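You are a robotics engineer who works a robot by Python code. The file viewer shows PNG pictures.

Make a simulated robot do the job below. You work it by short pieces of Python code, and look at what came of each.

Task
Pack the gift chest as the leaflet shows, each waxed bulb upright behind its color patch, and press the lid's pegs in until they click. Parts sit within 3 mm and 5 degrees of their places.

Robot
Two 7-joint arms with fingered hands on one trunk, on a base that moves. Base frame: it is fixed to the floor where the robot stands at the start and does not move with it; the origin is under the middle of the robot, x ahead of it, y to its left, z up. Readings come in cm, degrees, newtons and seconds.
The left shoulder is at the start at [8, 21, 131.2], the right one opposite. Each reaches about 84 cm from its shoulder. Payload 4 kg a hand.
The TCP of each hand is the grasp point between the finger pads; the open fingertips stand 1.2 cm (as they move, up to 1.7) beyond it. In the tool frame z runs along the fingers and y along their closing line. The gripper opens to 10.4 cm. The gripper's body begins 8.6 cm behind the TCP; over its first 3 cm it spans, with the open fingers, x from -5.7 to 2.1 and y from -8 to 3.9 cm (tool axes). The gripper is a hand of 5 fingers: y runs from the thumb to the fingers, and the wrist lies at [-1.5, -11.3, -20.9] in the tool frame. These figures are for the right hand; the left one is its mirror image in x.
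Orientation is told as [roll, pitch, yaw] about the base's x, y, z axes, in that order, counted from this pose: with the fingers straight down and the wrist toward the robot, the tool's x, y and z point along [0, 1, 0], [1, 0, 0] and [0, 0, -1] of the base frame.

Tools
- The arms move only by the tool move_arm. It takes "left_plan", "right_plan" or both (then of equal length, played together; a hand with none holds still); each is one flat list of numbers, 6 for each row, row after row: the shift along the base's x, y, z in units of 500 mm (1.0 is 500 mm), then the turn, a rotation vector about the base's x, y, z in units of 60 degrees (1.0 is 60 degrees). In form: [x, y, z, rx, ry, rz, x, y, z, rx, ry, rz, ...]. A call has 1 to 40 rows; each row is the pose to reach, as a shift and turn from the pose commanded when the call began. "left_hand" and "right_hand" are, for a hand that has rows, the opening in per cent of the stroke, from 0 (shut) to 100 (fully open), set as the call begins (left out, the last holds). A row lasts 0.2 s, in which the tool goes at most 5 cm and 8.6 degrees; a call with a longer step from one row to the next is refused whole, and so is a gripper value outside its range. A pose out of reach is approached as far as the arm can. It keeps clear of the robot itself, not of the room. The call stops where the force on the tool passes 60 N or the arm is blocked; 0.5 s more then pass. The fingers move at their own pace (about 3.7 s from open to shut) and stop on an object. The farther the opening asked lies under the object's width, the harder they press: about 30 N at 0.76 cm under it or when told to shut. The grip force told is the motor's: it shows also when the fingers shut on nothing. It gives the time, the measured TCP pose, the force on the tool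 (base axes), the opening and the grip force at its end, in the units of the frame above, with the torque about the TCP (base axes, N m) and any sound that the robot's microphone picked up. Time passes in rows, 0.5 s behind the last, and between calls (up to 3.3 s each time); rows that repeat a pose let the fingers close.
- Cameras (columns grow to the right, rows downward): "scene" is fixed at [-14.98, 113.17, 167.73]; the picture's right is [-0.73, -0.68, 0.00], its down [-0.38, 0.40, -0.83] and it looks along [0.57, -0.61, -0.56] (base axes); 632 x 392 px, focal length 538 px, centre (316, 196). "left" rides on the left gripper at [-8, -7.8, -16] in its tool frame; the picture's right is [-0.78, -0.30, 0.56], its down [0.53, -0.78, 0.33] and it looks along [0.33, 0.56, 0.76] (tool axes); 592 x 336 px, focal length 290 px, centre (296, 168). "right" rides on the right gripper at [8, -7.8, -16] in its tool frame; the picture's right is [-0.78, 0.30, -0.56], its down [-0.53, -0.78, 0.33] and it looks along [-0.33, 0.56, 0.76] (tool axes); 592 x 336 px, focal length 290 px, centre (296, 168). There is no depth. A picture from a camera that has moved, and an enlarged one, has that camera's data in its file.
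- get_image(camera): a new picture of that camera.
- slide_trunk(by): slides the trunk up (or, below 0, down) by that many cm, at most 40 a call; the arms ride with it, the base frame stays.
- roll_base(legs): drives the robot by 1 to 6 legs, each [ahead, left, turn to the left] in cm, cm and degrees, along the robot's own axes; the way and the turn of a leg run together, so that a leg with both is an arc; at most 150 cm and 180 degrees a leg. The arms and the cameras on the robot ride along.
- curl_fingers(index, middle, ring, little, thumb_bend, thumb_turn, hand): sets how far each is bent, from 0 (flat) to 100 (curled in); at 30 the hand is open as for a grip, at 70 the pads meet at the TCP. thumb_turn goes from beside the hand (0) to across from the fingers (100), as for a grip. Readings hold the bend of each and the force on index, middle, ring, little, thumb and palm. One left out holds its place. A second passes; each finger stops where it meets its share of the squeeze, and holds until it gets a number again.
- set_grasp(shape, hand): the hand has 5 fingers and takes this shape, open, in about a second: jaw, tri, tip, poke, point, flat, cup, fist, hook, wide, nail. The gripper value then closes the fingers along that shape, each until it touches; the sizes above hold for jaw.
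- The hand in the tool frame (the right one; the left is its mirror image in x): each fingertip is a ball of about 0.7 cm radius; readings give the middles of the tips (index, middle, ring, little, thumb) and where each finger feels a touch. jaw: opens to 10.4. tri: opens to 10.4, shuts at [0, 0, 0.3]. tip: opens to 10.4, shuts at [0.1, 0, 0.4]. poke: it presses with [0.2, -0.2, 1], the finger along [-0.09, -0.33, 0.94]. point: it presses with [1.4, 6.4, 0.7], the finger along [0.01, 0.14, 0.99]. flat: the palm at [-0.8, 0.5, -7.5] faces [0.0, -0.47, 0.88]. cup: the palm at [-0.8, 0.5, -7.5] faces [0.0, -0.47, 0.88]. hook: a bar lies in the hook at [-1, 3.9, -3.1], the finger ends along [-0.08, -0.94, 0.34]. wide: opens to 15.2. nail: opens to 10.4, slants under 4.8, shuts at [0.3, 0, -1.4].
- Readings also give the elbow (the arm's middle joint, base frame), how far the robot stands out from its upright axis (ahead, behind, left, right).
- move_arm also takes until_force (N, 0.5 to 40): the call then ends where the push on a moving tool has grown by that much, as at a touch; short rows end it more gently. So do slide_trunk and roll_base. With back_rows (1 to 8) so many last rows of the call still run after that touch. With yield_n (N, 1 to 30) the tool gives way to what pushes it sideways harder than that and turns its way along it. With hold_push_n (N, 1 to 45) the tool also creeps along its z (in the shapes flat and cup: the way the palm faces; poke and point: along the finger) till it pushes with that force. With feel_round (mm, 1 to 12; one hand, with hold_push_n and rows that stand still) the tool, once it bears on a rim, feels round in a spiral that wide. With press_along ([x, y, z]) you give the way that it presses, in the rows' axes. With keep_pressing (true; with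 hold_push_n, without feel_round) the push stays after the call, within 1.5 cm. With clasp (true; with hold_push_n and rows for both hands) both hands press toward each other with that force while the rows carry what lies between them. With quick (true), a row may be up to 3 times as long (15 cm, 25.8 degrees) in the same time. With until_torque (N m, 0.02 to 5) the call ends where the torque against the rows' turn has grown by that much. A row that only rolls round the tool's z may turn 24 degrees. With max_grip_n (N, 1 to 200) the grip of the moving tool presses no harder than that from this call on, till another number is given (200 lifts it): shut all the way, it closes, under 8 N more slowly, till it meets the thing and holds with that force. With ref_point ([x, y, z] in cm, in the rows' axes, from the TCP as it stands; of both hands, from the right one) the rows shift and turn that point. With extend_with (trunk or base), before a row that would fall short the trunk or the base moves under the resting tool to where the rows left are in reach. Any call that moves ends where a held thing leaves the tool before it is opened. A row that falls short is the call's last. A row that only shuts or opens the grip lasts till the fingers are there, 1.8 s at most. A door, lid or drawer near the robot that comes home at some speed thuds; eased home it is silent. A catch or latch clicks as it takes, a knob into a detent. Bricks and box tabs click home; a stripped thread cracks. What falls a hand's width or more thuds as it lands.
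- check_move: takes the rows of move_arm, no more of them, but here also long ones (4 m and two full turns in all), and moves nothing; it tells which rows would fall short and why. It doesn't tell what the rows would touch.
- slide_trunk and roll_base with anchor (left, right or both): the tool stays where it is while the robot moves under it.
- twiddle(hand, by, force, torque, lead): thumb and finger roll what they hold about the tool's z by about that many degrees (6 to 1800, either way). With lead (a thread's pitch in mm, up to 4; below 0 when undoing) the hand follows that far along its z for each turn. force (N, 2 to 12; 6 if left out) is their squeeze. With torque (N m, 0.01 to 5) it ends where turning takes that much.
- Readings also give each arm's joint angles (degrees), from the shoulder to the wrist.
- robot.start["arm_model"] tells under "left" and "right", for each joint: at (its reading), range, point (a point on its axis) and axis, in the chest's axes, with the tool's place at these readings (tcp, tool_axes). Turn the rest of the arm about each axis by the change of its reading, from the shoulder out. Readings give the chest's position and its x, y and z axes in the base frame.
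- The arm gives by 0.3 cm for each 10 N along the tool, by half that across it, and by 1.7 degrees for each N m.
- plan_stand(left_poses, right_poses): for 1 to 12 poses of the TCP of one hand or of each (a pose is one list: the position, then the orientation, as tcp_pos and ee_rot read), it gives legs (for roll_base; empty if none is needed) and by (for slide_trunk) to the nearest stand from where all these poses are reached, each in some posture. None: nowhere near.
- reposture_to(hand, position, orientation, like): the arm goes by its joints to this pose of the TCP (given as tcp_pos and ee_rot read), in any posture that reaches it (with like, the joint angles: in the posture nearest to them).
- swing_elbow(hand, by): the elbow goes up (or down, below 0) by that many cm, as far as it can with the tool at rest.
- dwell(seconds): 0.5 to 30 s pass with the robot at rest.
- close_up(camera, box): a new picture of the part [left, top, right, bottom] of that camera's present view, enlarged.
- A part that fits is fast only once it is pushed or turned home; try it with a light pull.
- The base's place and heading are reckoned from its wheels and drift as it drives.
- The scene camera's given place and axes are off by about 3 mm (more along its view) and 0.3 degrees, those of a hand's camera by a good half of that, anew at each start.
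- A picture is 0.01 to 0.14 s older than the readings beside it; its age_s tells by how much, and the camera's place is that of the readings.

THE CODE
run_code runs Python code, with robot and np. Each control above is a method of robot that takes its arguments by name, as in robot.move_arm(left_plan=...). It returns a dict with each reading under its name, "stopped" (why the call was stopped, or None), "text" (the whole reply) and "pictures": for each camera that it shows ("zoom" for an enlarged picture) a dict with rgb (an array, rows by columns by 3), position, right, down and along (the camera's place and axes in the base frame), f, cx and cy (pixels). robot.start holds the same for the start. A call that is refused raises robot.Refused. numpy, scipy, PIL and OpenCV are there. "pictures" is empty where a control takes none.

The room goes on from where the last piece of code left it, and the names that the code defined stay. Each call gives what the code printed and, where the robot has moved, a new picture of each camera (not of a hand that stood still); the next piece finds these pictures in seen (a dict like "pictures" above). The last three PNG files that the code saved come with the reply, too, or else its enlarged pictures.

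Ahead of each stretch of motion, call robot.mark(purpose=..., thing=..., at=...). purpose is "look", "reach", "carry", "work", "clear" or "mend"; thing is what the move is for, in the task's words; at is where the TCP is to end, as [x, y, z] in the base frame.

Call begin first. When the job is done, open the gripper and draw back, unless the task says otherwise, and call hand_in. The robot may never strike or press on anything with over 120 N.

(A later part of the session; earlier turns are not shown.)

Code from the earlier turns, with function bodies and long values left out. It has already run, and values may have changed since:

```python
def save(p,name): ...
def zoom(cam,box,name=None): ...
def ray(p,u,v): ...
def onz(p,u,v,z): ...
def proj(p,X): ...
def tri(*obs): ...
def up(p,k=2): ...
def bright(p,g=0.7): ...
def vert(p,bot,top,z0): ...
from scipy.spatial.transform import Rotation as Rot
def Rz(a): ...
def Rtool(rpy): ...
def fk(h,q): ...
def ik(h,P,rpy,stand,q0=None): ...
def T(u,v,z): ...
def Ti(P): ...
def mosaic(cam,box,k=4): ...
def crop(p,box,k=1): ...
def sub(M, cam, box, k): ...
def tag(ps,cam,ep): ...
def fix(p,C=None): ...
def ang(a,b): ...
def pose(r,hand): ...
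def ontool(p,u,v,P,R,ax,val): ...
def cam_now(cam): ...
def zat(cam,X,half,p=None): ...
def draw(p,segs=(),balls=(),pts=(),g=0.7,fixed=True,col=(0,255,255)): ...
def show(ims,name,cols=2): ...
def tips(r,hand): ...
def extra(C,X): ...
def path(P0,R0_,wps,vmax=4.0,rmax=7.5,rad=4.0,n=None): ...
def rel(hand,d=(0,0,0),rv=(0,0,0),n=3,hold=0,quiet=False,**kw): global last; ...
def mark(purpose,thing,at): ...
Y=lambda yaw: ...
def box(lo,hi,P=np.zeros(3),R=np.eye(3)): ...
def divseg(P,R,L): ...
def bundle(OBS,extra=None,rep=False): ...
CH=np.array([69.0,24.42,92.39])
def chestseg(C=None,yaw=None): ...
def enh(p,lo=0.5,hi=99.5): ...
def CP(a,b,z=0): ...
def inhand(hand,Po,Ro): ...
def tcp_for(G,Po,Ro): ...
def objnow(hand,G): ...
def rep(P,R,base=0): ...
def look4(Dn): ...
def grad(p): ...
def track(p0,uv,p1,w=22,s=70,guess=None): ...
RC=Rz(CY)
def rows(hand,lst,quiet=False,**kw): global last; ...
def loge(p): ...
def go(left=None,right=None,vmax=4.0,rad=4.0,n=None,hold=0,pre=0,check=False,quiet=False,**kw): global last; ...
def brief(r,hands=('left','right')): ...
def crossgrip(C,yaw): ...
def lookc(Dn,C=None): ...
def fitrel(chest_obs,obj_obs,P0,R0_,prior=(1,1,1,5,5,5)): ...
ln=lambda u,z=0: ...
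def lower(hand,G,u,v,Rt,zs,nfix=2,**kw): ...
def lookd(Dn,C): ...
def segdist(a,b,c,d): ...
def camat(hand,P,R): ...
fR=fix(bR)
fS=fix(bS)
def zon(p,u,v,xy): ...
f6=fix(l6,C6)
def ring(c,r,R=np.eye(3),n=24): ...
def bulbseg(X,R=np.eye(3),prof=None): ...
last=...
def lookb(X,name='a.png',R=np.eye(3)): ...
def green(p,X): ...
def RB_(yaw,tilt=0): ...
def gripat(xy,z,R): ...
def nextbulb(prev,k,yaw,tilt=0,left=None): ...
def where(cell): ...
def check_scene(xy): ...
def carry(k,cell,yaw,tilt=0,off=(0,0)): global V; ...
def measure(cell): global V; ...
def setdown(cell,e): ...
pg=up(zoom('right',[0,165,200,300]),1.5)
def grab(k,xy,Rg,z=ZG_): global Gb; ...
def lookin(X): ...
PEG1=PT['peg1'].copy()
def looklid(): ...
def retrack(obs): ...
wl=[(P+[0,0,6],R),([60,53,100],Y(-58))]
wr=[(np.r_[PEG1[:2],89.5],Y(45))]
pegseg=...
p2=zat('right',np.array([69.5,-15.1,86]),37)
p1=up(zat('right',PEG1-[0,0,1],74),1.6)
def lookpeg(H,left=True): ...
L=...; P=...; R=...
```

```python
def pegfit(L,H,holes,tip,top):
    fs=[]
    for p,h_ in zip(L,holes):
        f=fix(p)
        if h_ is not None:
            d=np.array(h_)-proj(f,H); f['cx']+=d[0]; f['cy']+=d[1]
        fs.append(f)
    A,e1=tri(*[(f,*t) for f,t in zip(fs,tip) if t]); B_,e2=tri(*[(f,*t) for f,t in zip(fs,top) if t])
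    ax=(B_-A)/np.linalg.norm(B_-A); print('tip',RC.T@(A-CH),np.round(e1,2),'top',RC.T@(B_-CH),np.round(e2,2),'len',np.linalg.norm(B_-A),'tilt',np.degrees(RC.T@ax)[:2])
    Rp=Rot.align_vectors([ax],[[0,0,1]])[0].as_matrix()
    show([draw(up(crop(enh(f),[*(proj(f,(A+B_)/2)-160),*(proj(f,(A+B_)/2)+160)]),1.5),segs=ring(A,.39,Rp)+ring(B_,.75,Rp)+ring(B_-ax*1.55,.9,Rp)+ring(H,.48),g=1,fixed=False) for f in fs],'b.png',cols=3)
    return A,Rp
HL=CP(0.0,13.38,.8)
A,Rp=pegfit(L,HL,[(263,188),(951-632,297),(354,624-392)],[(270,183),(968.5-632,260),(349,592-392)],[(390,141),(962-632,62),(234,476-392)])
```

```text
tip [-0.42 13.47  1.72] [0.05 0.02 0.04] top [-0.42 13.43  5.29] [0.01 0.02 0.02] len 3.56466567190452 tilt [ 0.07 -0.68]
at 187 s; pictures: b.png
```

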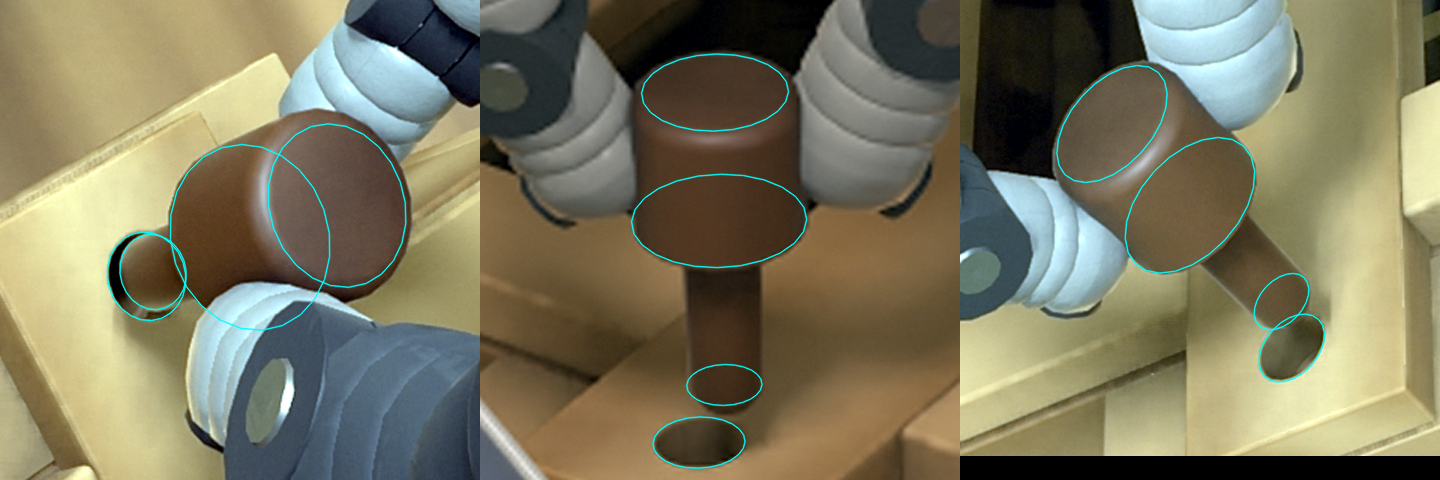

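```python
rel('right',RC@[0.42,-0.06,-0.4],n=2)
Lo=L; L=lookpeg(HL)
hol=[(263,188),(951-632,297),(354,624-392)]; tp=[(270,183),(968.5-632,260),(349,592-392)]; to=[(390,141),(962-632,62),(234,476-392)]
to2=[track(a,t,b_,w=70,s=50)[:2] for a,t,b_ in zip(Lo,to,L)]; sh=np.array(to2)-to; print(sh)
A,Rp=pegfit(L,HL,[None,hol[1],hol[2]],[None]+[tuple(np.array(t)+s) for t,s in zip(tp[1:],sh[1:])],[None]+to2[1:])
```

```text
t 187.8 stopped None
  right [66.75, 37.48, 97.03] [0.3, -0.2, 45.0] F [0.0, -0.5, -0.1] M [-0.01, 0.0, -0.03] gap 0.95 grip 10.0 [9.6, 0.0, 0.0, 0.1, 9.9, 0.0] 
   tips [[0.18, 1.27, 0.49], [-0.75, -0.15, -5.96], [0.07, -1.52, 0.3]] q [12.1, 21.1, -40.2, 101.4, 15.6, -79.6, -0.4]
   right_touch [[0.17, 0.81, 0.49], None, None, None, [0.09, -0.87, 0.39]]
[[  8.57 -21.24]
 [-22.51  18.53]
 [ -9.4   23.57]]
tip [ 0.19 13.24  1.01] [0. 0.] top [ 0.18 13.23  4.69] [0.01 0.01] len 3.6870912904166246 tilt [-0.11 -0.22]
at 188 s; pictures: scene, right, a.png, b.png
```

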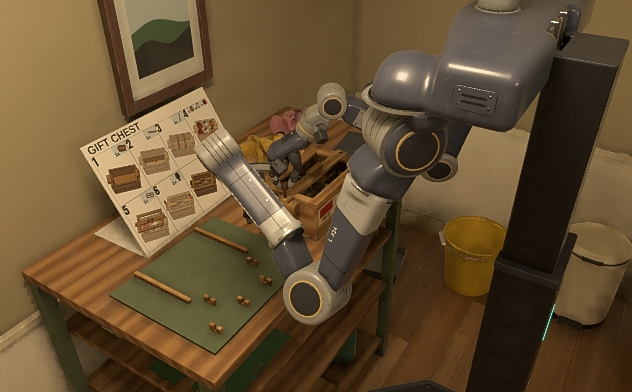

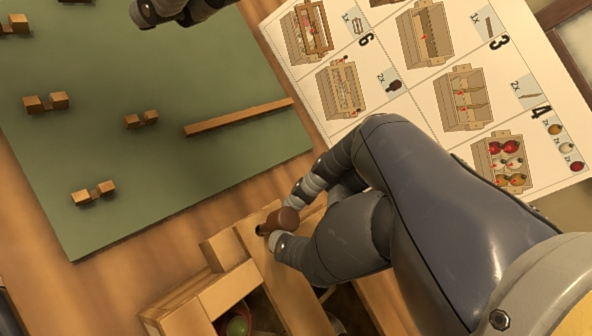

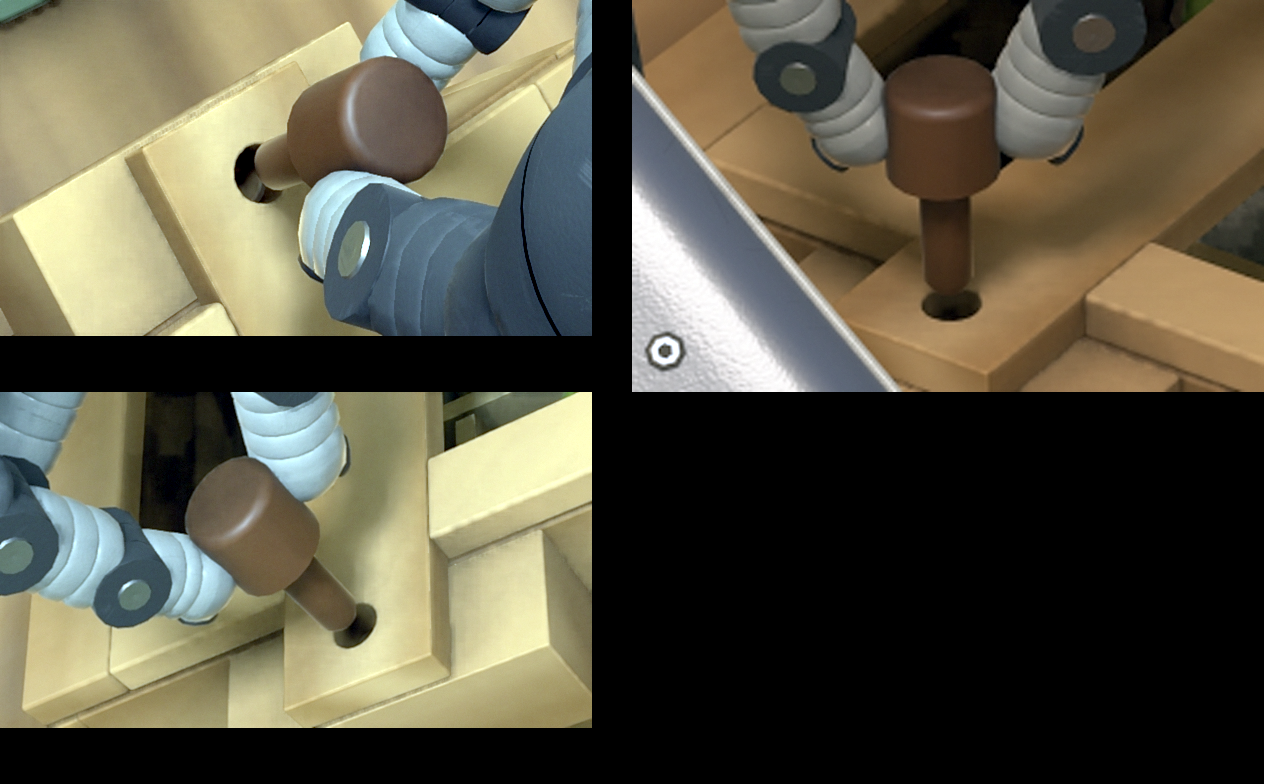

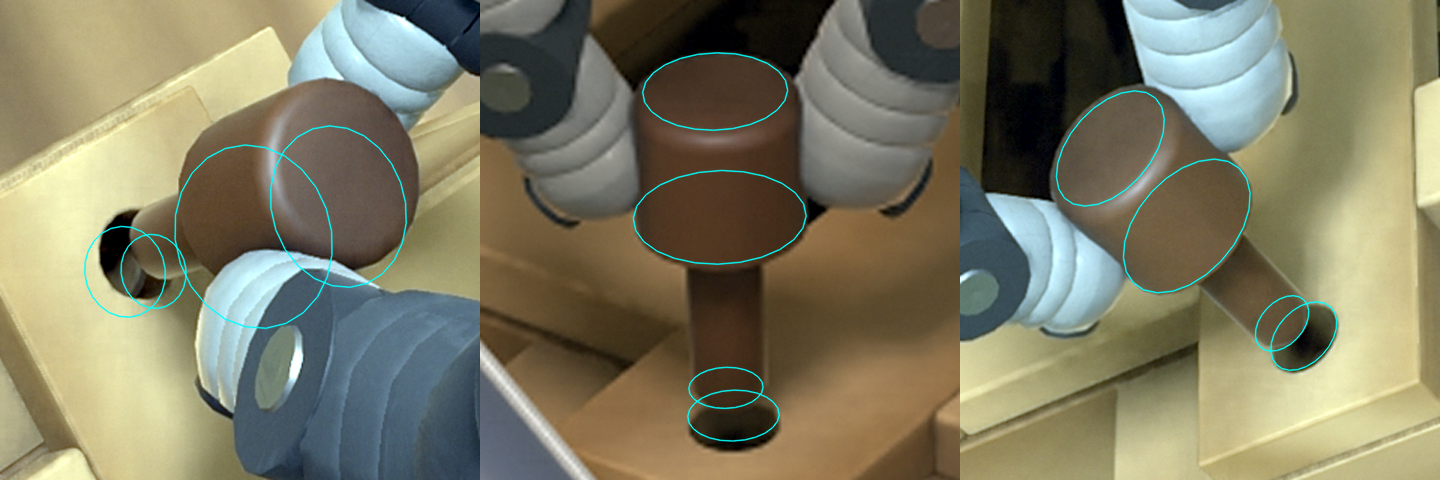

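```python
A,Rp=pegfit(L,HL,[(259,173),(951-632,305),(355,626-392)],[tuple(np.array(t)+s) for t,s in zip(tp,sh)],to2)
e=RC.T@(A-CP(0,13.41)); print(e)
if np.hypot(*e[:2])<.15:
    d=RC@[-e[0],-e[1],0]; mark('work','peg',np.array(last['right_tcp_pos'])-[0,0,2.6])
    rows('right',[(d+[0,0,-z],[0,0,0]) for z in (.15,.4,.7,1.0,1.3,1.6,1.9,2.2,2.45,2.65)],until_force=5)
    L=lookpeg(HL)
```

```text
tip [ 0.08 13.41  1.29] [0.05 0.02 0.04] top [ 0.05 13.4   4.94] [0.01 0.04 0.04] len 3.650586721402084 tilt [-0.51 -0.23]
[0.08 0.   1.29]
t 190.2 stopped stopped in row 9 (right hand): the force on the tool changed by as much as was asked; the commanded pose now lies on the row's line, as far along as the tool got
  right [66.73, 37.54, 95.29] [0.4, -0.4, 44.9] F [1.2, -0.2, -0.3] M [0.01, 0.0, 0.0] gap 1.0 grip 10.0 [9.9, 0.0, 0.0, 0.1, 9.9, 0.0] 
   tips [[0.06, 1.22, 0.43], [-0.75, -0.15, -5.96], [0.07, -1.52, 0.3]] q [12.6, 18.8, -40.4, 99.6, 14.7, -76.3, -1.8]
   right_touch [[0.21, 0.79, 0.5], None, None, None, [0.07, -1.0, 0.28]]
at 190 s; pictures: scene, right, b.png, a.png
```

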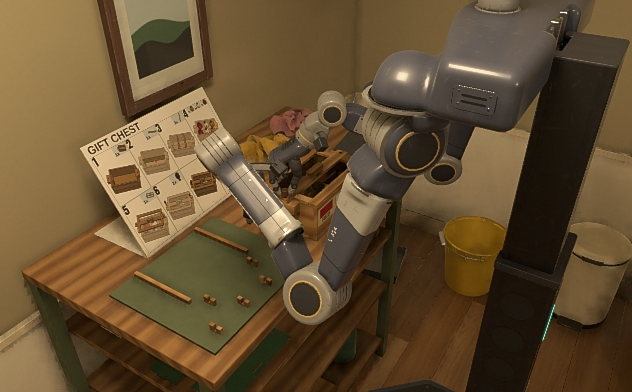

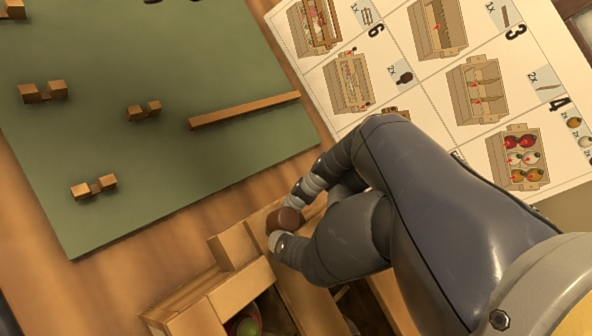

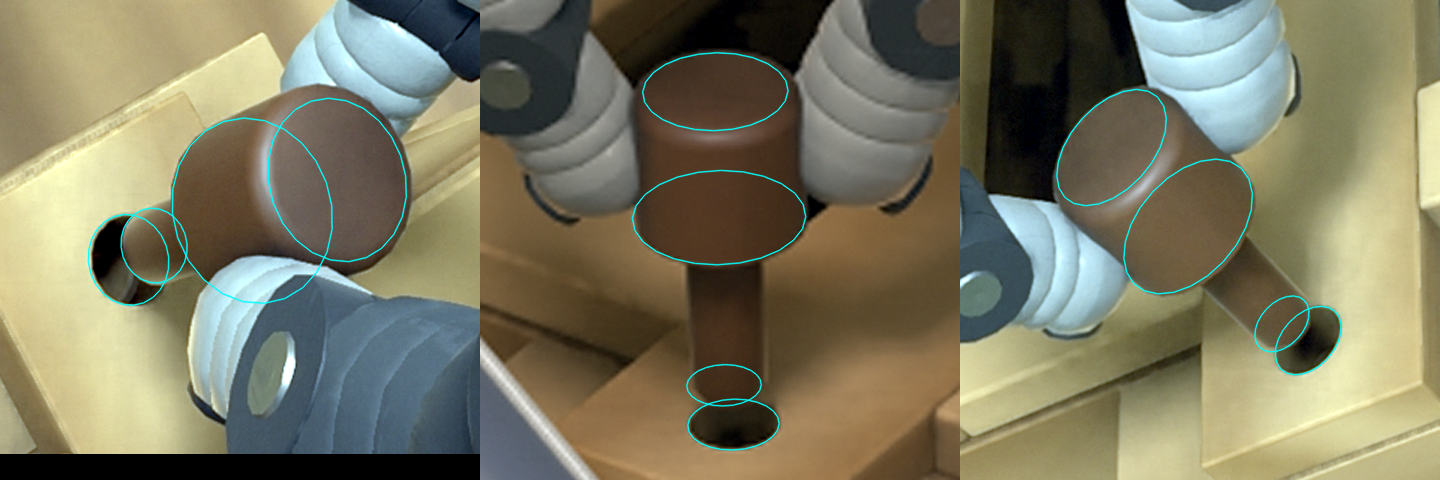

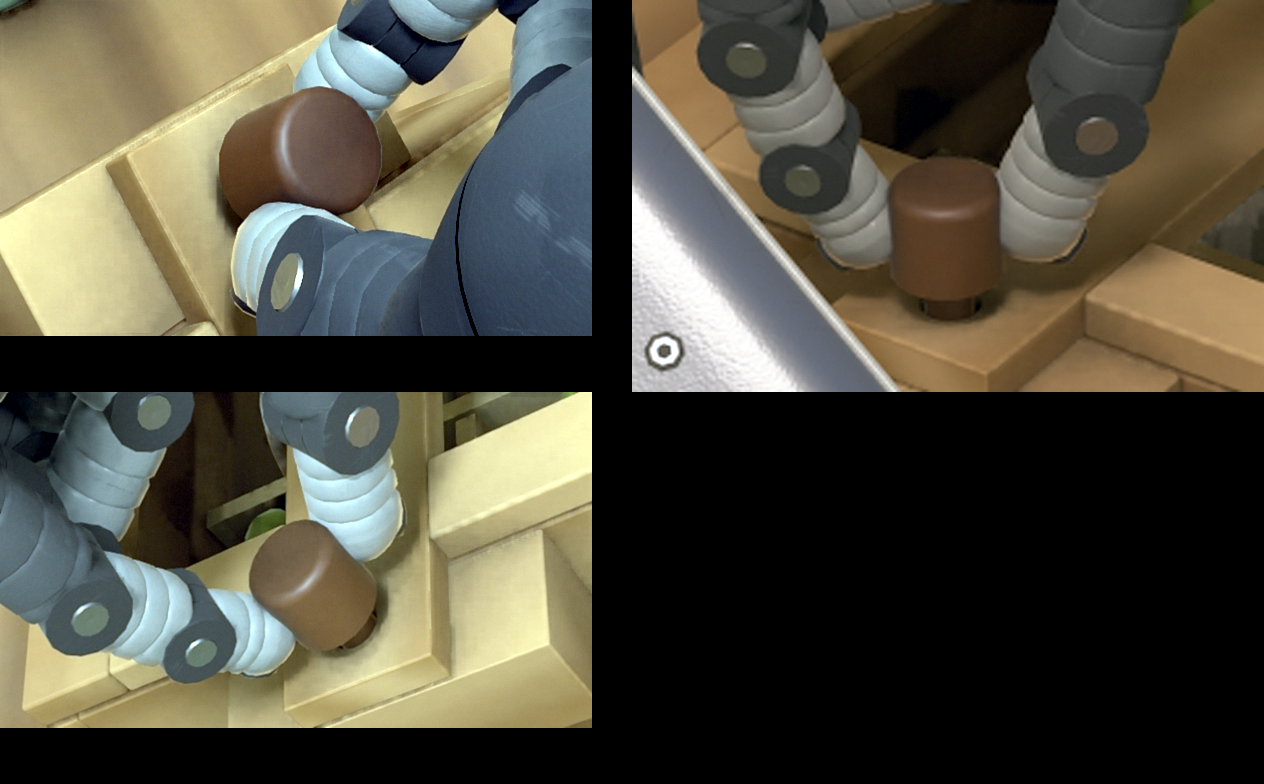

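```python
rows('right',[([0,0,-z],[0,0,0]) for z in (0,.1,.25,.4,.55,.7,.85,1.0,1.15,1.3,1.45,1.6)],until_force=22,max_grip_n=26,right_hand=0)
print([l for l in last['text'].splitlines() if 'sound' in l.lower() or 'click' in l.lower() or 'hear' in l.lower()])
L=lookpeg(HL)
```

```text
t 192.8 stopped None
  right [66.72, 37.6, 94.41] [0.2, -1.0, 44.9] F [-1.6, -1.3, 18.1] M [0.08, 0.0, 0.05] gap 0.85 grip 25.5 [35.1, 0.1, 0.0, 0.0, 28.6, 0.1] 
   tips [[0.09, 1.05, 0.46], [-0.75, -0.15, -5.96], [-0.17, -1.4, 0.18]] q [12.8, 17.8, -40.4, 98.8, 14.3, -74.1, -2.6]
   right_touch [[0.21, 0.89, 0.6], None, None, None, [-0.03, -0.98, 0.39]]
[]
at 193 s; pictures: scene, right, a.png
```

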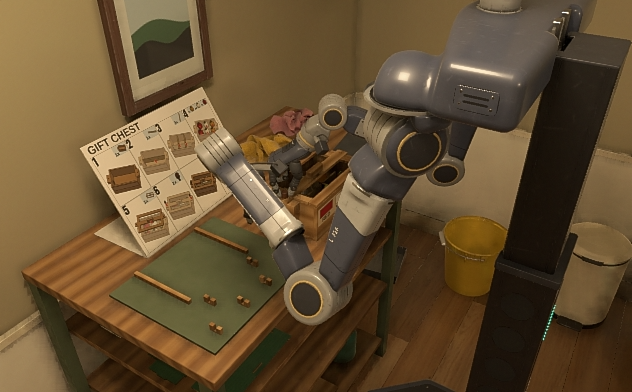

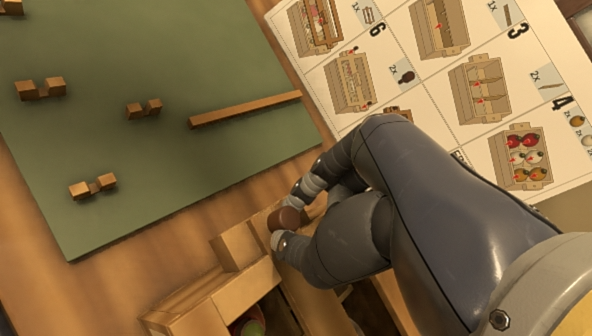

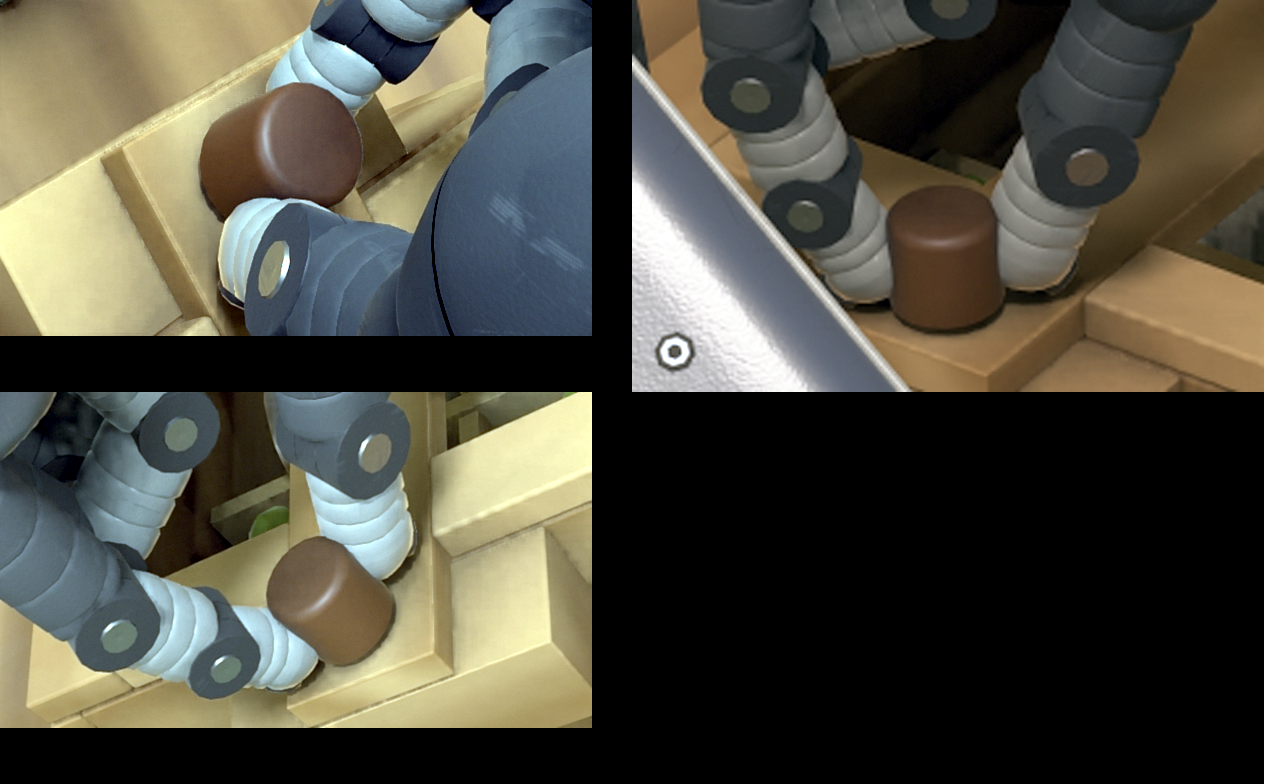

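```python
print(last['text'])
s=up(zat('scene',HL+[0,0,.8],14)); l=up(zat('left',HL+[0,0,.8],25))
X=CP(0,13.45,.8+1.55)
show([draw(enh(p),segs=bulbseg(X,prof=[(0,.75),(-1.55,.9)]),g=1) for p in (s,l)],'a.png',cols=1)
for p,t in zip(L[1:],[(942-632,211),(305,576-392)]): print(zon(fix(p),*t,X[:2])[0]-CH[2])
```

```text
t: 192.8
left_tcp_pos: [59.73, 53.02, 99.93]
left_ee_rot: [0.0, -0.4, -58.2]
left_ft_force: [0.0, -0.1, 0.3]
left_moment: [0.02, -0.02, 0.03]
left_finger_gap: 3.35
left_finger_force: 0.1
left_shape: tri
left_bend: [57.0, 57.0, 95.0, 96.0, 57.0, 100.0]
left_finger forces: [0.0, 0.0, 0.1, 0.0, 0.0, 0.1]
left_fingertips: [[-0.85, 2.38, 0.39], [0.9, 2.43, 0.42], [2.48, -0.71, -5.49], [3.61, -0.87, -6.15], [0.14, -2.43, 0.27]]
left_joint angles: [45.8, 29.1, -48.4, 102.0, 55.8, -96.7, -47.6]
left_elbow: [29.93, 64.65, 104.2]
right_tcp_pos: [66.72, 37.6, 94.41]
right_ee_rot: [0.2, -1.0, 44.9]
right_ft_force: [-1.6, -1.3, 18.1]
right_moment: [0.08, 0.0, 0.05]
right_finger_gap: 0.85
right_finger_force: 25.5
right_shape: tip
right_bend: [66.0, 100.0, 100.0, 100.0, 64.0, 100.0]
right_finger forces: [35.1, 0.1, 0.0, 0.0, 28.6, 0.1]
right_fingertips: [[0.09, 1.05, 0.46], [-0.75, -0.15, -5.96], [-2.47, -0.57, -6.58], [-3.7, -0.55, -7.07], [-0.17, -1.4, 0.18]]
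right_touch: [[0.21, 0.89, 0.6], -, -, -, [-0.03, -0.98, 0.39]]
right_joint angles: [12.8, 17.8, -40.4, 98.8, 14.3, -74.1, -2.6]
right_elbow: [39.73, 9.68, 102.13]
right joints allow a turn about the tool's z of: [190.0, -180.0]
trunk travel left (down, up): [-68.7, 15.3]
robot x, y, heading: [20.14, 30.04, 11.4]
stands out: [52.4, 27.0, 37.9, 30.1]
chest position: [20.24, 30.24, 131.19]
chest axes: [[0.9807, 0.1954, -0.0004], [-0.1954, 0.9807, -0.0005], [0.0003, 0.0005, 1.0]]
2.6609248927602493
2.485747254261355
at 193 s; pictures: a.png
```

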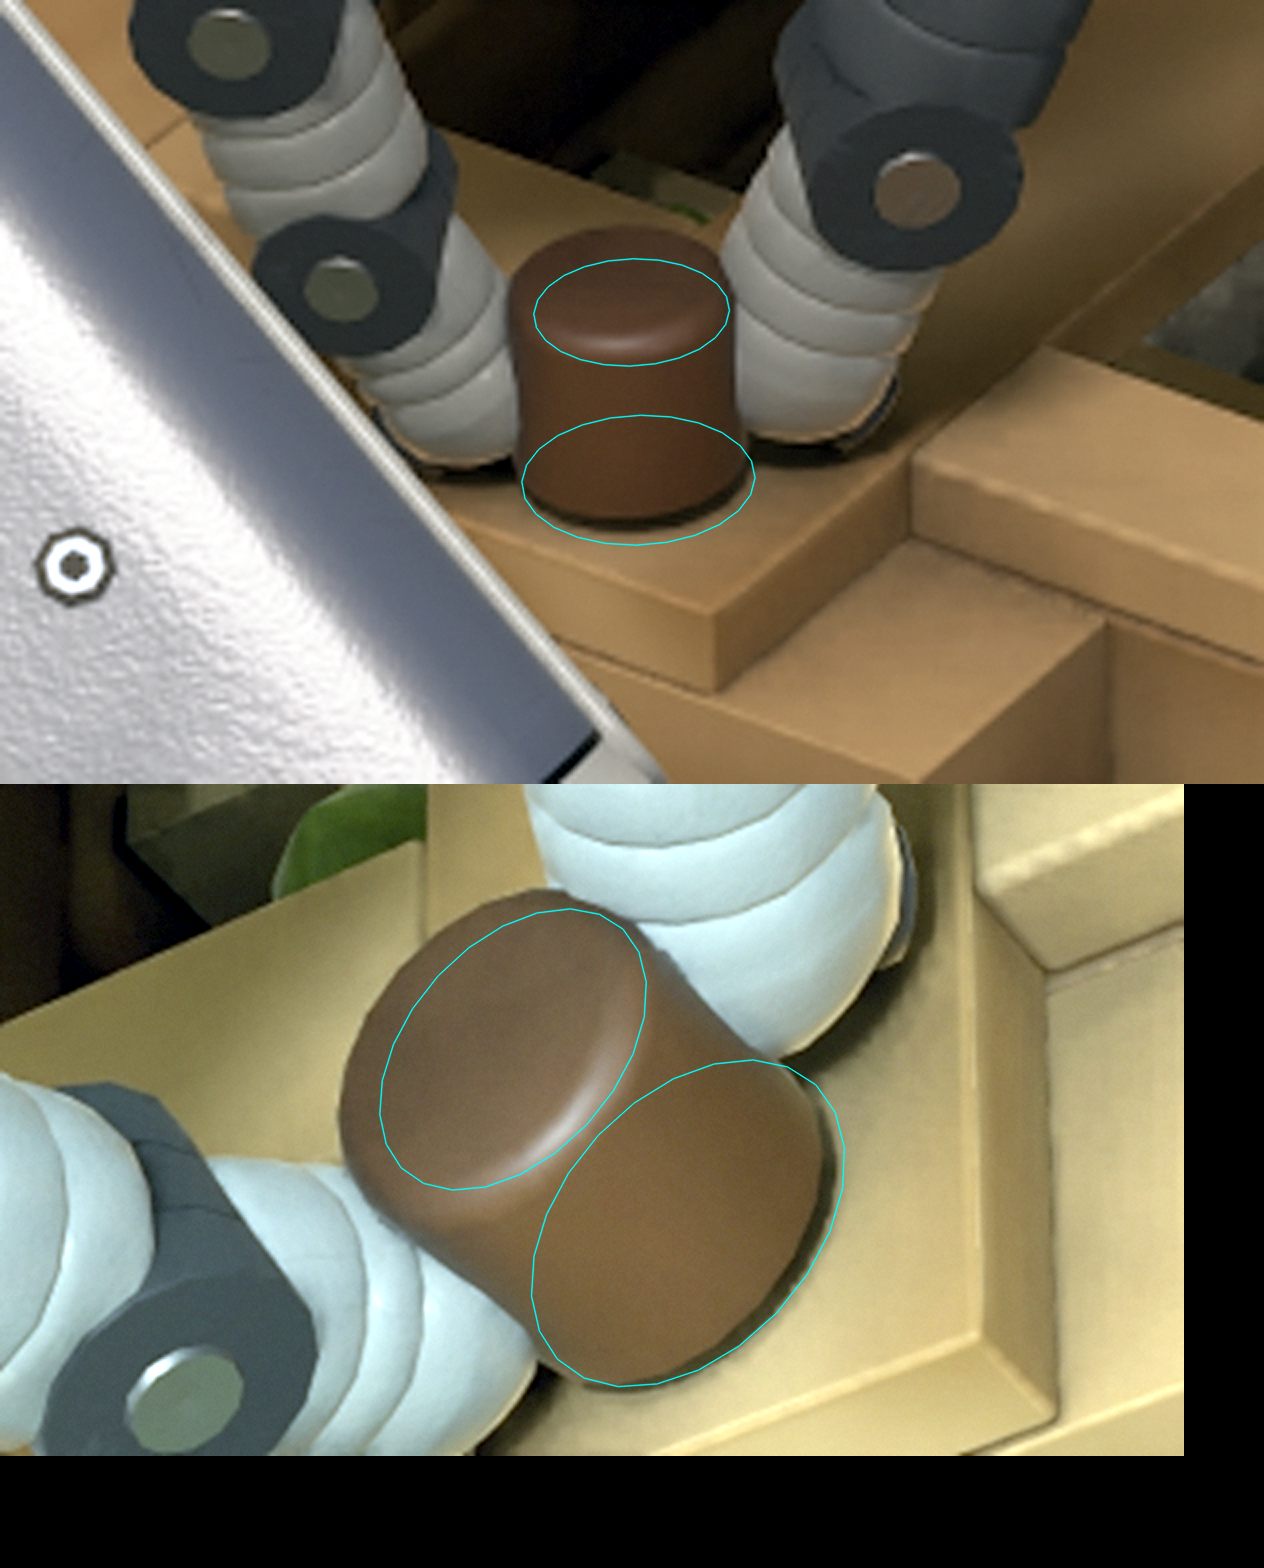

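```python
PEG2=np.array([69.53,-15.13,86.44])
mark('clear','peg',np.array(last['right_tcp_pos'])+[0,0,4.5])
rel('right',[0,0,0.8],n=2,right_hand=30,max_grip_n=10)
mark('reach','peg',CP(0,13.45,3.7))
last=robot.set_grasp(shape='poke',hand='left'); print(last['left_fingertips'],last['left_bend'])
s=zat('scene',HL+[0,0,.8],14); l=zat('left',HL+[0,0,.8],25)
show([draw(enh(p),segs=bulbseg(CP(0,13.45,2.35),prof=[(0,.75),(-1.55,.9)]),g=1) for p in (s,l)],'b.png')
tipL=np.array([-0.26,0.03,0.34]); Rl=Y(-50)
P,R=pose(last,'right')
wr=[(np.r_[P[:2],99],R),(np.r_[PEG2[0]-1,0,98.5],Y(38)),(np.r_[PEG2[:2],94],Y(35)),(np.r_[PEG2[:2],89.5],Y(35))]
wl=[(CP(0,13.45,7.0)-Rl@tipL,Rl),(CP(0,13.45,2.6+.7+1.0)-Rl@tipL,Rl)]
if go(right=wr,check=True):
    mark('reach','peg',np.r_[PEG2[:2],86.3]); go(left=wl,right=wr,rad=3)
    p1=zat('right',PEG2-[0,0,1.5],74); l=zat('left',CP(0,13.45,3),74); s=zat('scene',CP(0,13.45,3),27)
    show([draw(p1,segs=pegseg(PEG2))]+[draw(p,segs=bulbseg(CP(0,13.45,2.55),prof=[(0,.75),(-1.55,.9)]),balls=[(tips(last,'left')[0],.7)]) for p in (l,s)],'a.png')
    print(RC.T@(tips(last,'left')[0]-CH))
```

```text
t 193.7 stopped None
  right [66.54, 37.48, 94.48] [0.1, -0.2, 44.8] F [-0.7, -1.7, 2.2] M [0.03, -0.02, -0.03] gap 2.36 grip 0.0 [2.4, 0.1, 0.0, 0.0, 0.0, 0.0] 
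   tips [[0.08, 1.7, 0.36], [-0.85, -0.29, -5.83], [-0.15, -2.13, 0.3]] q [12.7, 17.9, -40.3, 99.2, 14.2, -75.3, -2.4]
   right_touch [[0.37, 1.92, 1.19], None, None, None, None]
[[-0.19, 0.29, 0.36], [0.85, -0.22, -4.47], [2.55, -0.7, -5.29], [3.88, -0.96, -5.6], [-1.11, -0.03, -3.91]] [70.0, 92.0, 93.0, 92.0, 100.0, 94.0]
18 every row is in reach
t 200.1 stopped None
  left [66.8, 37.54, 97.07] [-0.2, 0.0, -49.9] F [0.1, 0.6, -0.3] M [0.03, -0.03, -0.06] gap 0.0 grip 0.0 [0.0, 0.0, 0.0, 0.0, 0.1, 0.1] 
   tips [[-0.18, 0.12, 0.33], [0.94, -0.33, -4.66], [-0.72, -0.33, -4.12]] q [18.0, 34.2, -52.8, 91.4, 41.4, -76.2, -19.8]
  right [69.4, -14.95, 89.48] [0.0, -0.4, 35.0] F [0.1, -0.1, 0.1] M [0.0, 0.03, 0.01] gap 3.03 grip 0.1 [0.1, 0.0, 0.1, 0.0, 0.0, 0.0] 
   tips [[0.02, 2.23, 0.37], [-0.77, -0.42, -4.76], [-0.01, -2.2, 0.32]] q [65.7, 33.2, -7.9, 63.5, 41.3, -90.4, -80.0]
[ 0.24 13.11  4.35]
at 200 s; pictures: scene, right, left, b.png, a.png
```

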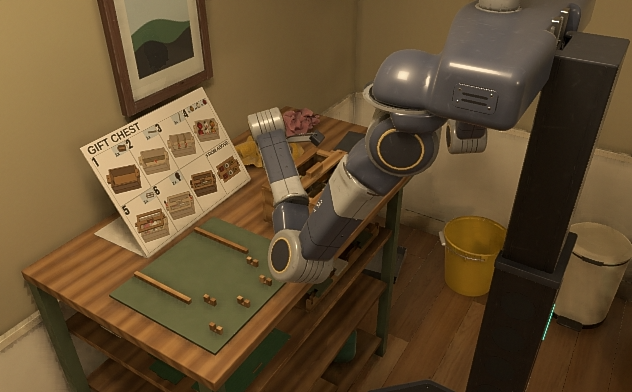

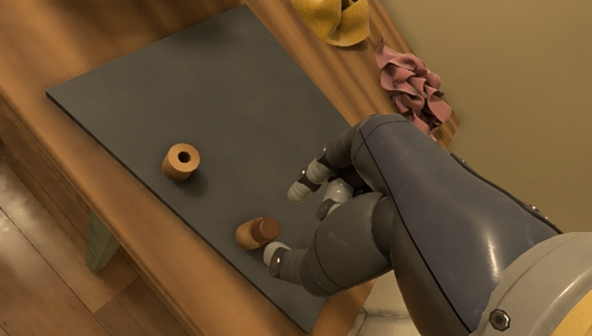

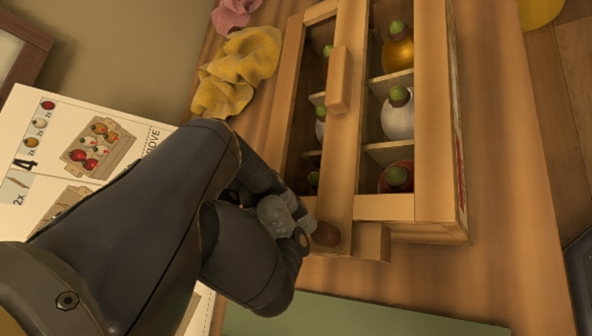

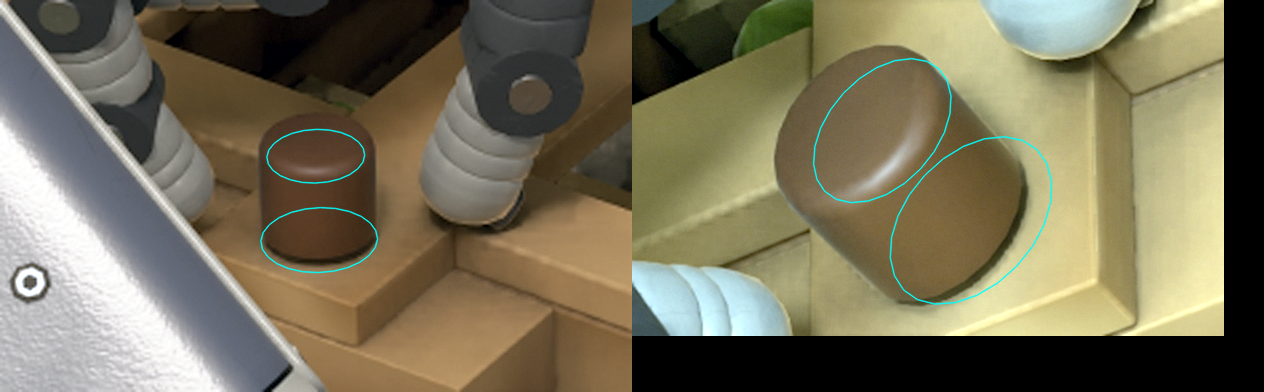

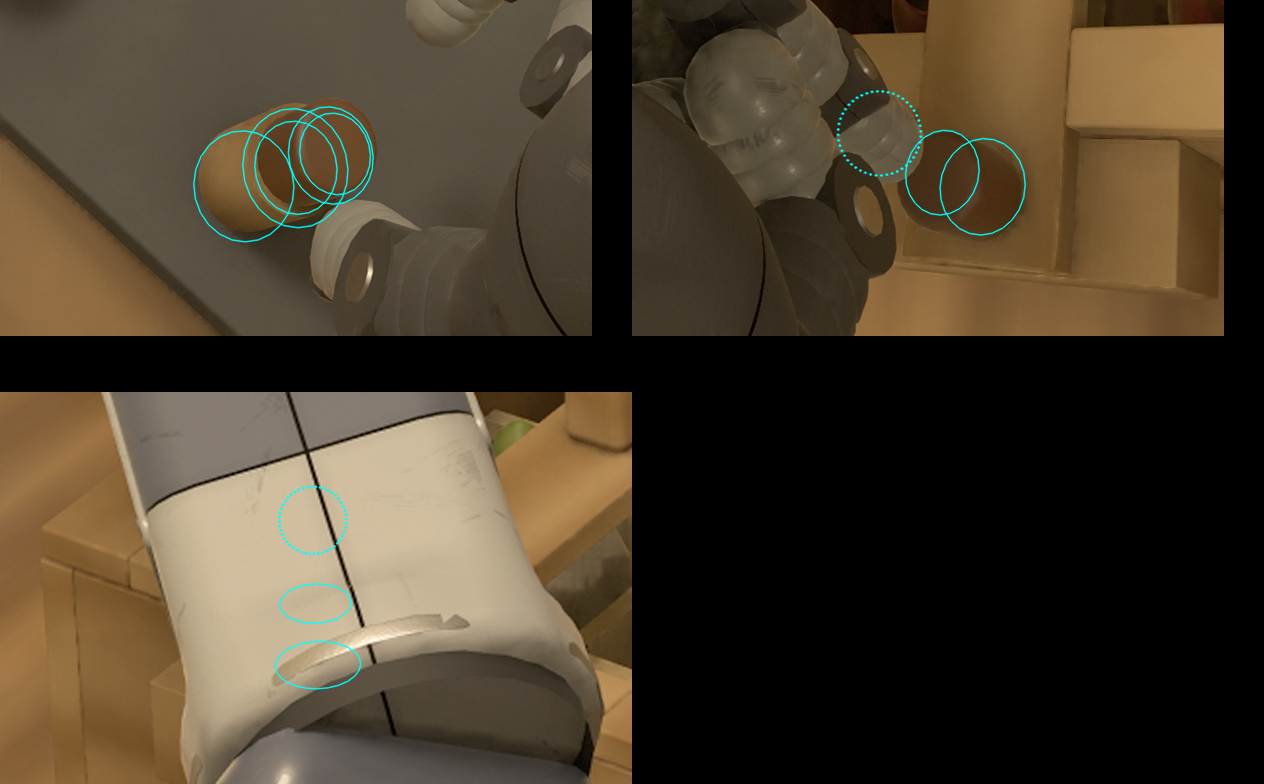

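```python
d=RC@[-0.16,0.26,0]
mark('work','peg',np.array(last['left_tcp_pos'])+d-[0,0,1.6])
rows('left',[(d*min(1,z/.7)+[0,0,-z],[0,0,0]) for z in (.35,.7,1.0,1.25,1.5,1.7,1.9,2.1,2.3,2.5,2.7)],until_force=28)
print(last['text'])
l=up(zat('left',CP(0,13.45,1.5),49),1.5); show(enh(l)['rgb'],'a.png')
```

```text
t 202.8 stopped None
  left [66.79, 37.74, 95.76] [0.2, -1.0, -49.9] F [3.4, -2.7, 27.1] M [-0.13, 0.1, -0.01] gap 0.0 grip 0.0 [27.3, 0.0, 0.1, 0.1, 0.0, 0.1] 
   tips [[-0.31, -0.2, 0.18], [0.94, -0.33, -4.66], [-0.72, -0.33, -4.12]] q [19.0, 32.1, -53.1, 90.3, 40.8, -73.4, -22.2]
   left_touch [[-0.6, 0.08, 1.02], None, None, None, None]
   heard snap
t: 202.8
left_tcp_pos: [66.79, 37.74, 95.76]
left_ee_rot: [0.2, -1.0, -49.9]
left_ft_force: [3.4, -2.7, 27.1]
left_moment: [-0.13, 0.1, -0.01]
left_finger_gap: 0.0
left_finger_force: 0.0
left_shape: poke
left_bend: [72.0, 93.0, 95.0, 96.0, 100.0, 100.0]
left_finger forces: [27.3, 0.0, 0.1, 0.1, 0.0, 0.1]
left_fingertips: [[-0.31, -0.2, 0.18], [0.94, -0.33, -4.66], [2.45, -0.76, -5.6], [3.83, -0.96, -6.23], [-0.72, -0.33, -4.12]]
left_touch: [[-0.6, 0.08, 1.02], -, -, -, -]
left_joint angles: [19.0, 32.1, -53.1, 90.3, 40.8, -73.4, -22.2]
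left_elbow: [35.87, 61.38, 105.23]
right_tcp_pos: [69.3, -15.01, 89.33]
right_ee_rot: [0.1, -0.3, 34.8]
right_ft_force: [-0.3, 0.4, -0.3]
right_moment: [0.04, -0.01, 0.02]
right_finger_gap: 3.03
right_finger_force: 0.1
right_shape: tip
right_bend: [57.0, 93.0, 95.0, 96.0, 58.0, 100.0]
right_finger forces: [0.0, 0.0, 0.0, 0.1, 0.1, 0.0]
right_fingertips: [[0.02, 2.23, 0.37], [-0.77, -0.42, -4.76], [-2.47, -0.74, -5.45], [-3.65, -0.93, -6.22], [-0.01, -2.2, 0.32]]
right_joint angles: [65.6, 33.3, -7.9, 63.2, 41.2, -90.1, -80.0]
right_elbow: [40.34, -1.2, 105.19]
left joints allow a turn about the tool's z of: [150.0, -120.0]
trunk travel left (down, up): [-68.7, 15.3]
robot x, y, heading: [20.15, 30.04, 11.4]
stands out: [53.6, 27.0, 34.0, 65.4]
chest position: [20.16, 29.97, 131.22]
chest axes: [[0.9807, 0.1954, -0.0001], [-0.1954, 0.9807, 0.0015], [0.0004, -0.0015, 1.0]]
heard: snap
at 203 s; pictures: scene, left, a.png
```

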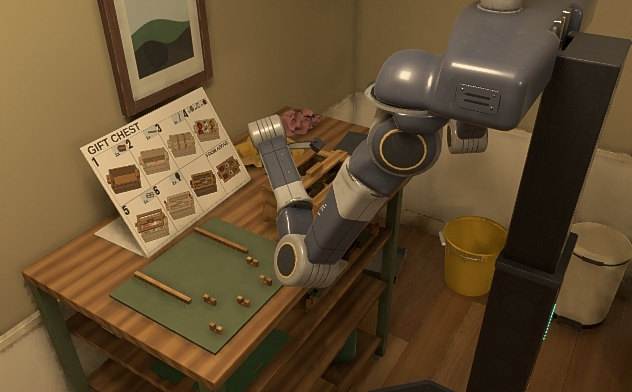

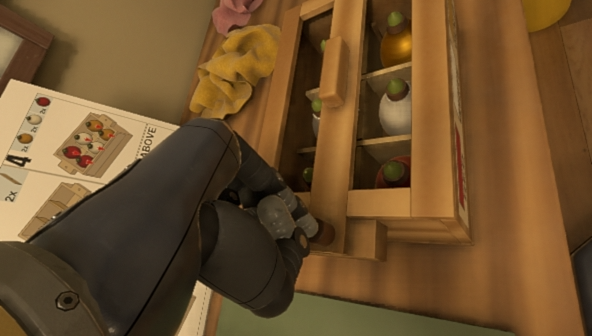

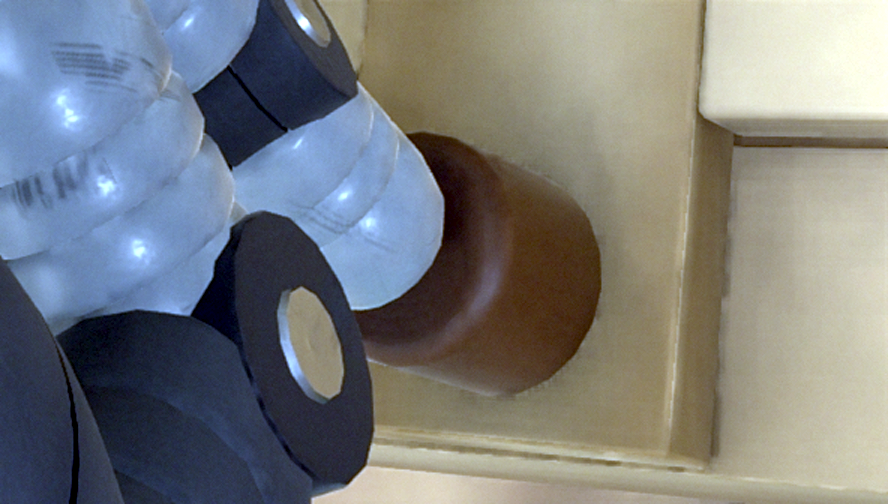

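```python
mark('clear','peg',[66.8,37.7,103.5])
rows('left',[([0,0,z],[0,0,0]) for z in (.8,2.2,4.5,7,8.6,9.2)])
PEG2=np.array([69.63,-15.06,86.44])
mark('reach','peg',np.r_[PEG2[:2],86.35])
go(right=[(np.r_[PEG2[:2],86.35],Y(35))],vmax=1.6)
p1=zat('right',PEG2-[0,0,1],74); P,R=pose(last,'right')
s=zat('scene',CP(0,-13.45,.8),14); l=zat('left',CP(0,-13.45,.8),20); l2_=zat('left',CP(0,13.45,1.5),37)
show([draw(p1,segs=pegseg(PEG2),pts=[P+R@[0,y,.37] for y in (-2.3,0,2.3)]),draw(s,segs=ring(CP(0,-13.45,.8),.48)),draw(l,segs=ring(CP(0,-13.45,.8),.48)),enh(l2_)['rgb']],'a.png')
```

```text
t 204.6 stopped None
  left [66.44, 37.9, 103.58] [0.0, 0.2, -49.9] F [0.2, 0.5, -0.4] M [0.01, -0.01, 0.01] gap 0.0 grip 0.0 [0.0, 0.1, 0.0, 0.0, 0.0, 0.1] 
   tips [[-0.18, 0.1, 0.3], [0.94, -0.33, -4.66], [-0.72, -0.33, -4.12]] q [15.7, 41.4, -48.4, 96.2, 45.2, -85.5, -14.2]
t 205.9 stopped None
  right [69.58, -15.04, 86.29] [0.1, 0.1, 35.2] F [0.0, 0.6, 0.4] M [0.01, 0.0, 0.01] gap 3.03 grip 0.0 [0.0, 0.0, 0.0, 0.0, 0.0, 0.1] 
   tips [[0.02, 2.23, 0.37], [-0.77, -0.42, -4.76], [-0.01, -2.2, 0.32]] q [65.2, 33.1, -8.0, 57.9, 41.0, -86.1, -83.5]
at 206 s; pictures: scene, right, left, a.png
```

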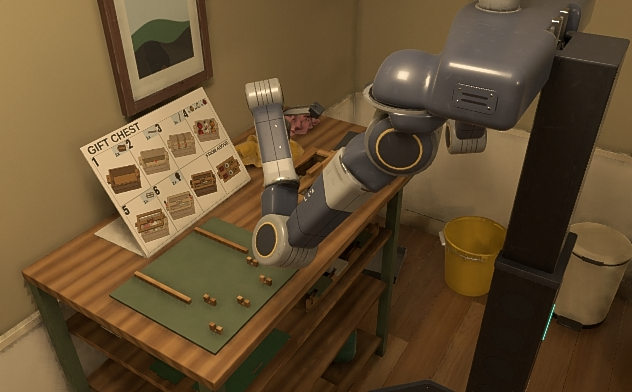

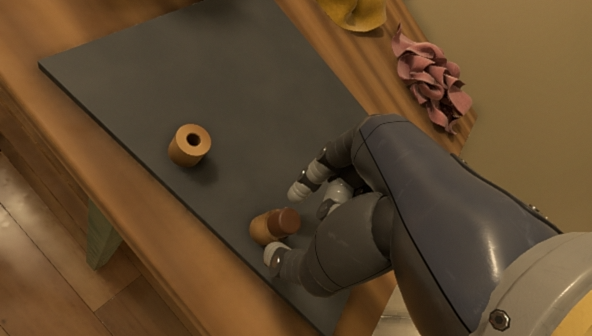

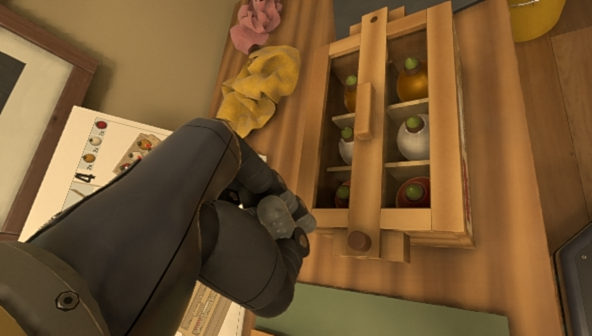

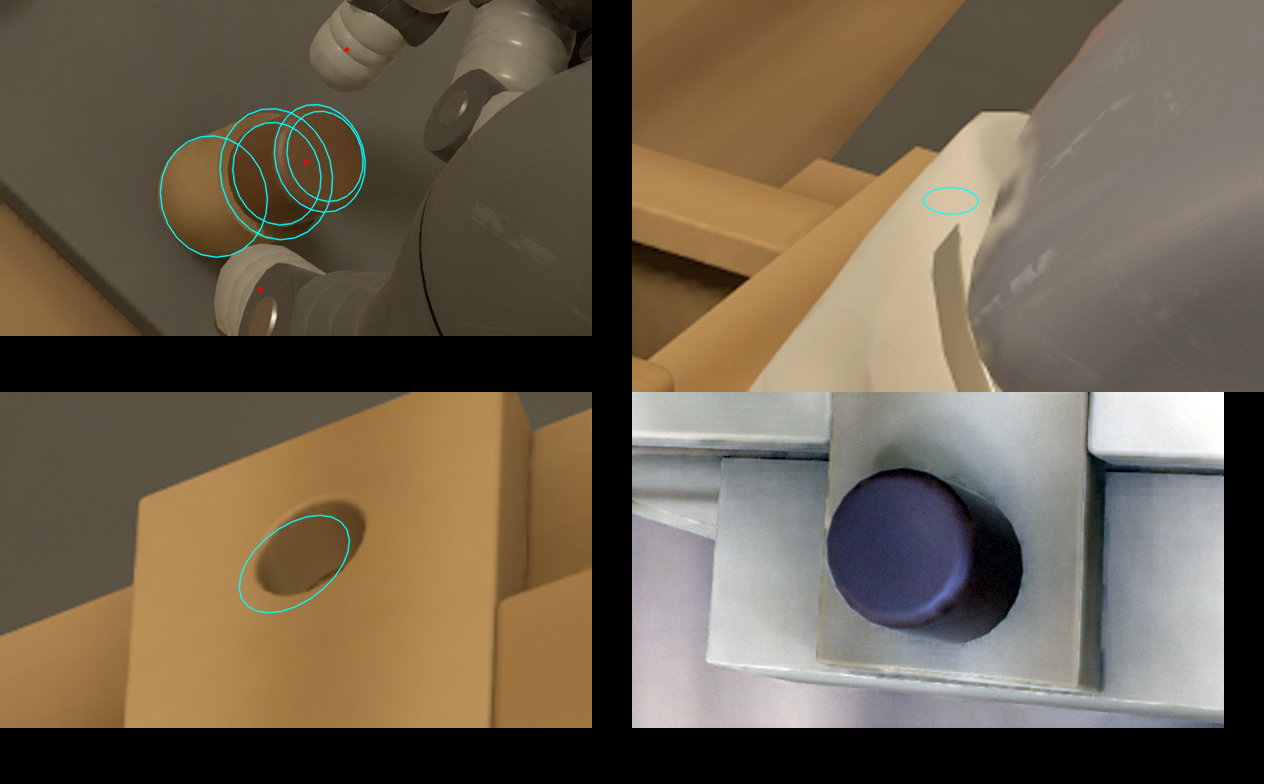

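```python
rel('right',n=1,right_hand=0,max_grip_n=10)
HR=CP(-0.05,-13.51,.8)
def lookpeg(H):
    L=[zat('right',H+[0,0,1.5],62),zat('left',H+[0,0,1.5],30)]
    show([draw(enh(p),g=1) for p in L],'a.png'); return L
if last['right_finger forces'][4]>5:
    P,R=pose(last,'right'); t=CP(0.13,-13.52)
    w=[(np.r_[P[:2],99.5],R),(np.r_[t[:2],99.5],Y(35)),(np.r_[t[:2],97.2],Y(35))]
    if go(right=w,check=True):
        mark('carry','peg',np.r_[t[:2],95.2]); go(right=w,vmax=3.5,rad=3,hold=1)
        L=lookpeg(HR)
```

```text
t 207.4 stopped None
  right [69.57, -15.05, 86.31] [0.0, 0.3, 35.4] F [0.4, -0.6, 0.2] M [0.02, -0.02, 0.0] gap 1.4 grip 10.3 [8.8, 0.0, 0.0, 0.0, 8.8, 0.0] 
   tips [[0.09, 1.24, 0.35], [-0.8, -0.38, -5.32], [-0.06, -1.46, 0.21]] q [65.2, 33.1, -8.0, 58.0, 40.9, -86.1, -83.5]
   left_mean force [0.05, 0.02, -0.08]
   right_mean force [0.06, 0.07, 0.23]
   right_touch [[0.08, 0.91, 0.4], None, None, None, [0.14, -0.93, 0.35]]
13 every row is in reach
t 211.0 stopped None
  right [71.68, 11.15, 97.2] [0.0, -0.5, 34.9] F [0.5, 0.1, -0.2] M [0.03, -0.05, 0.01] gap 1.22 grip 10.1 [8.6, 0.1, 0.1, 0.0, 8.5, 0.0] 
   tips [[0.09, 1.31, 0.43], [-0.79, -0.21, -5.82], [0.07, -1.46, 0.3]] q [41.2, 17.1, -18.5, 102.9, 31.2, -90.1, -37.5]
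   right_touch [[0.12, 0.87, 0.44], None, None, None, [0.13, -0.89, 0.34]]
at 211 s; pictures: scene, right, a.png
```

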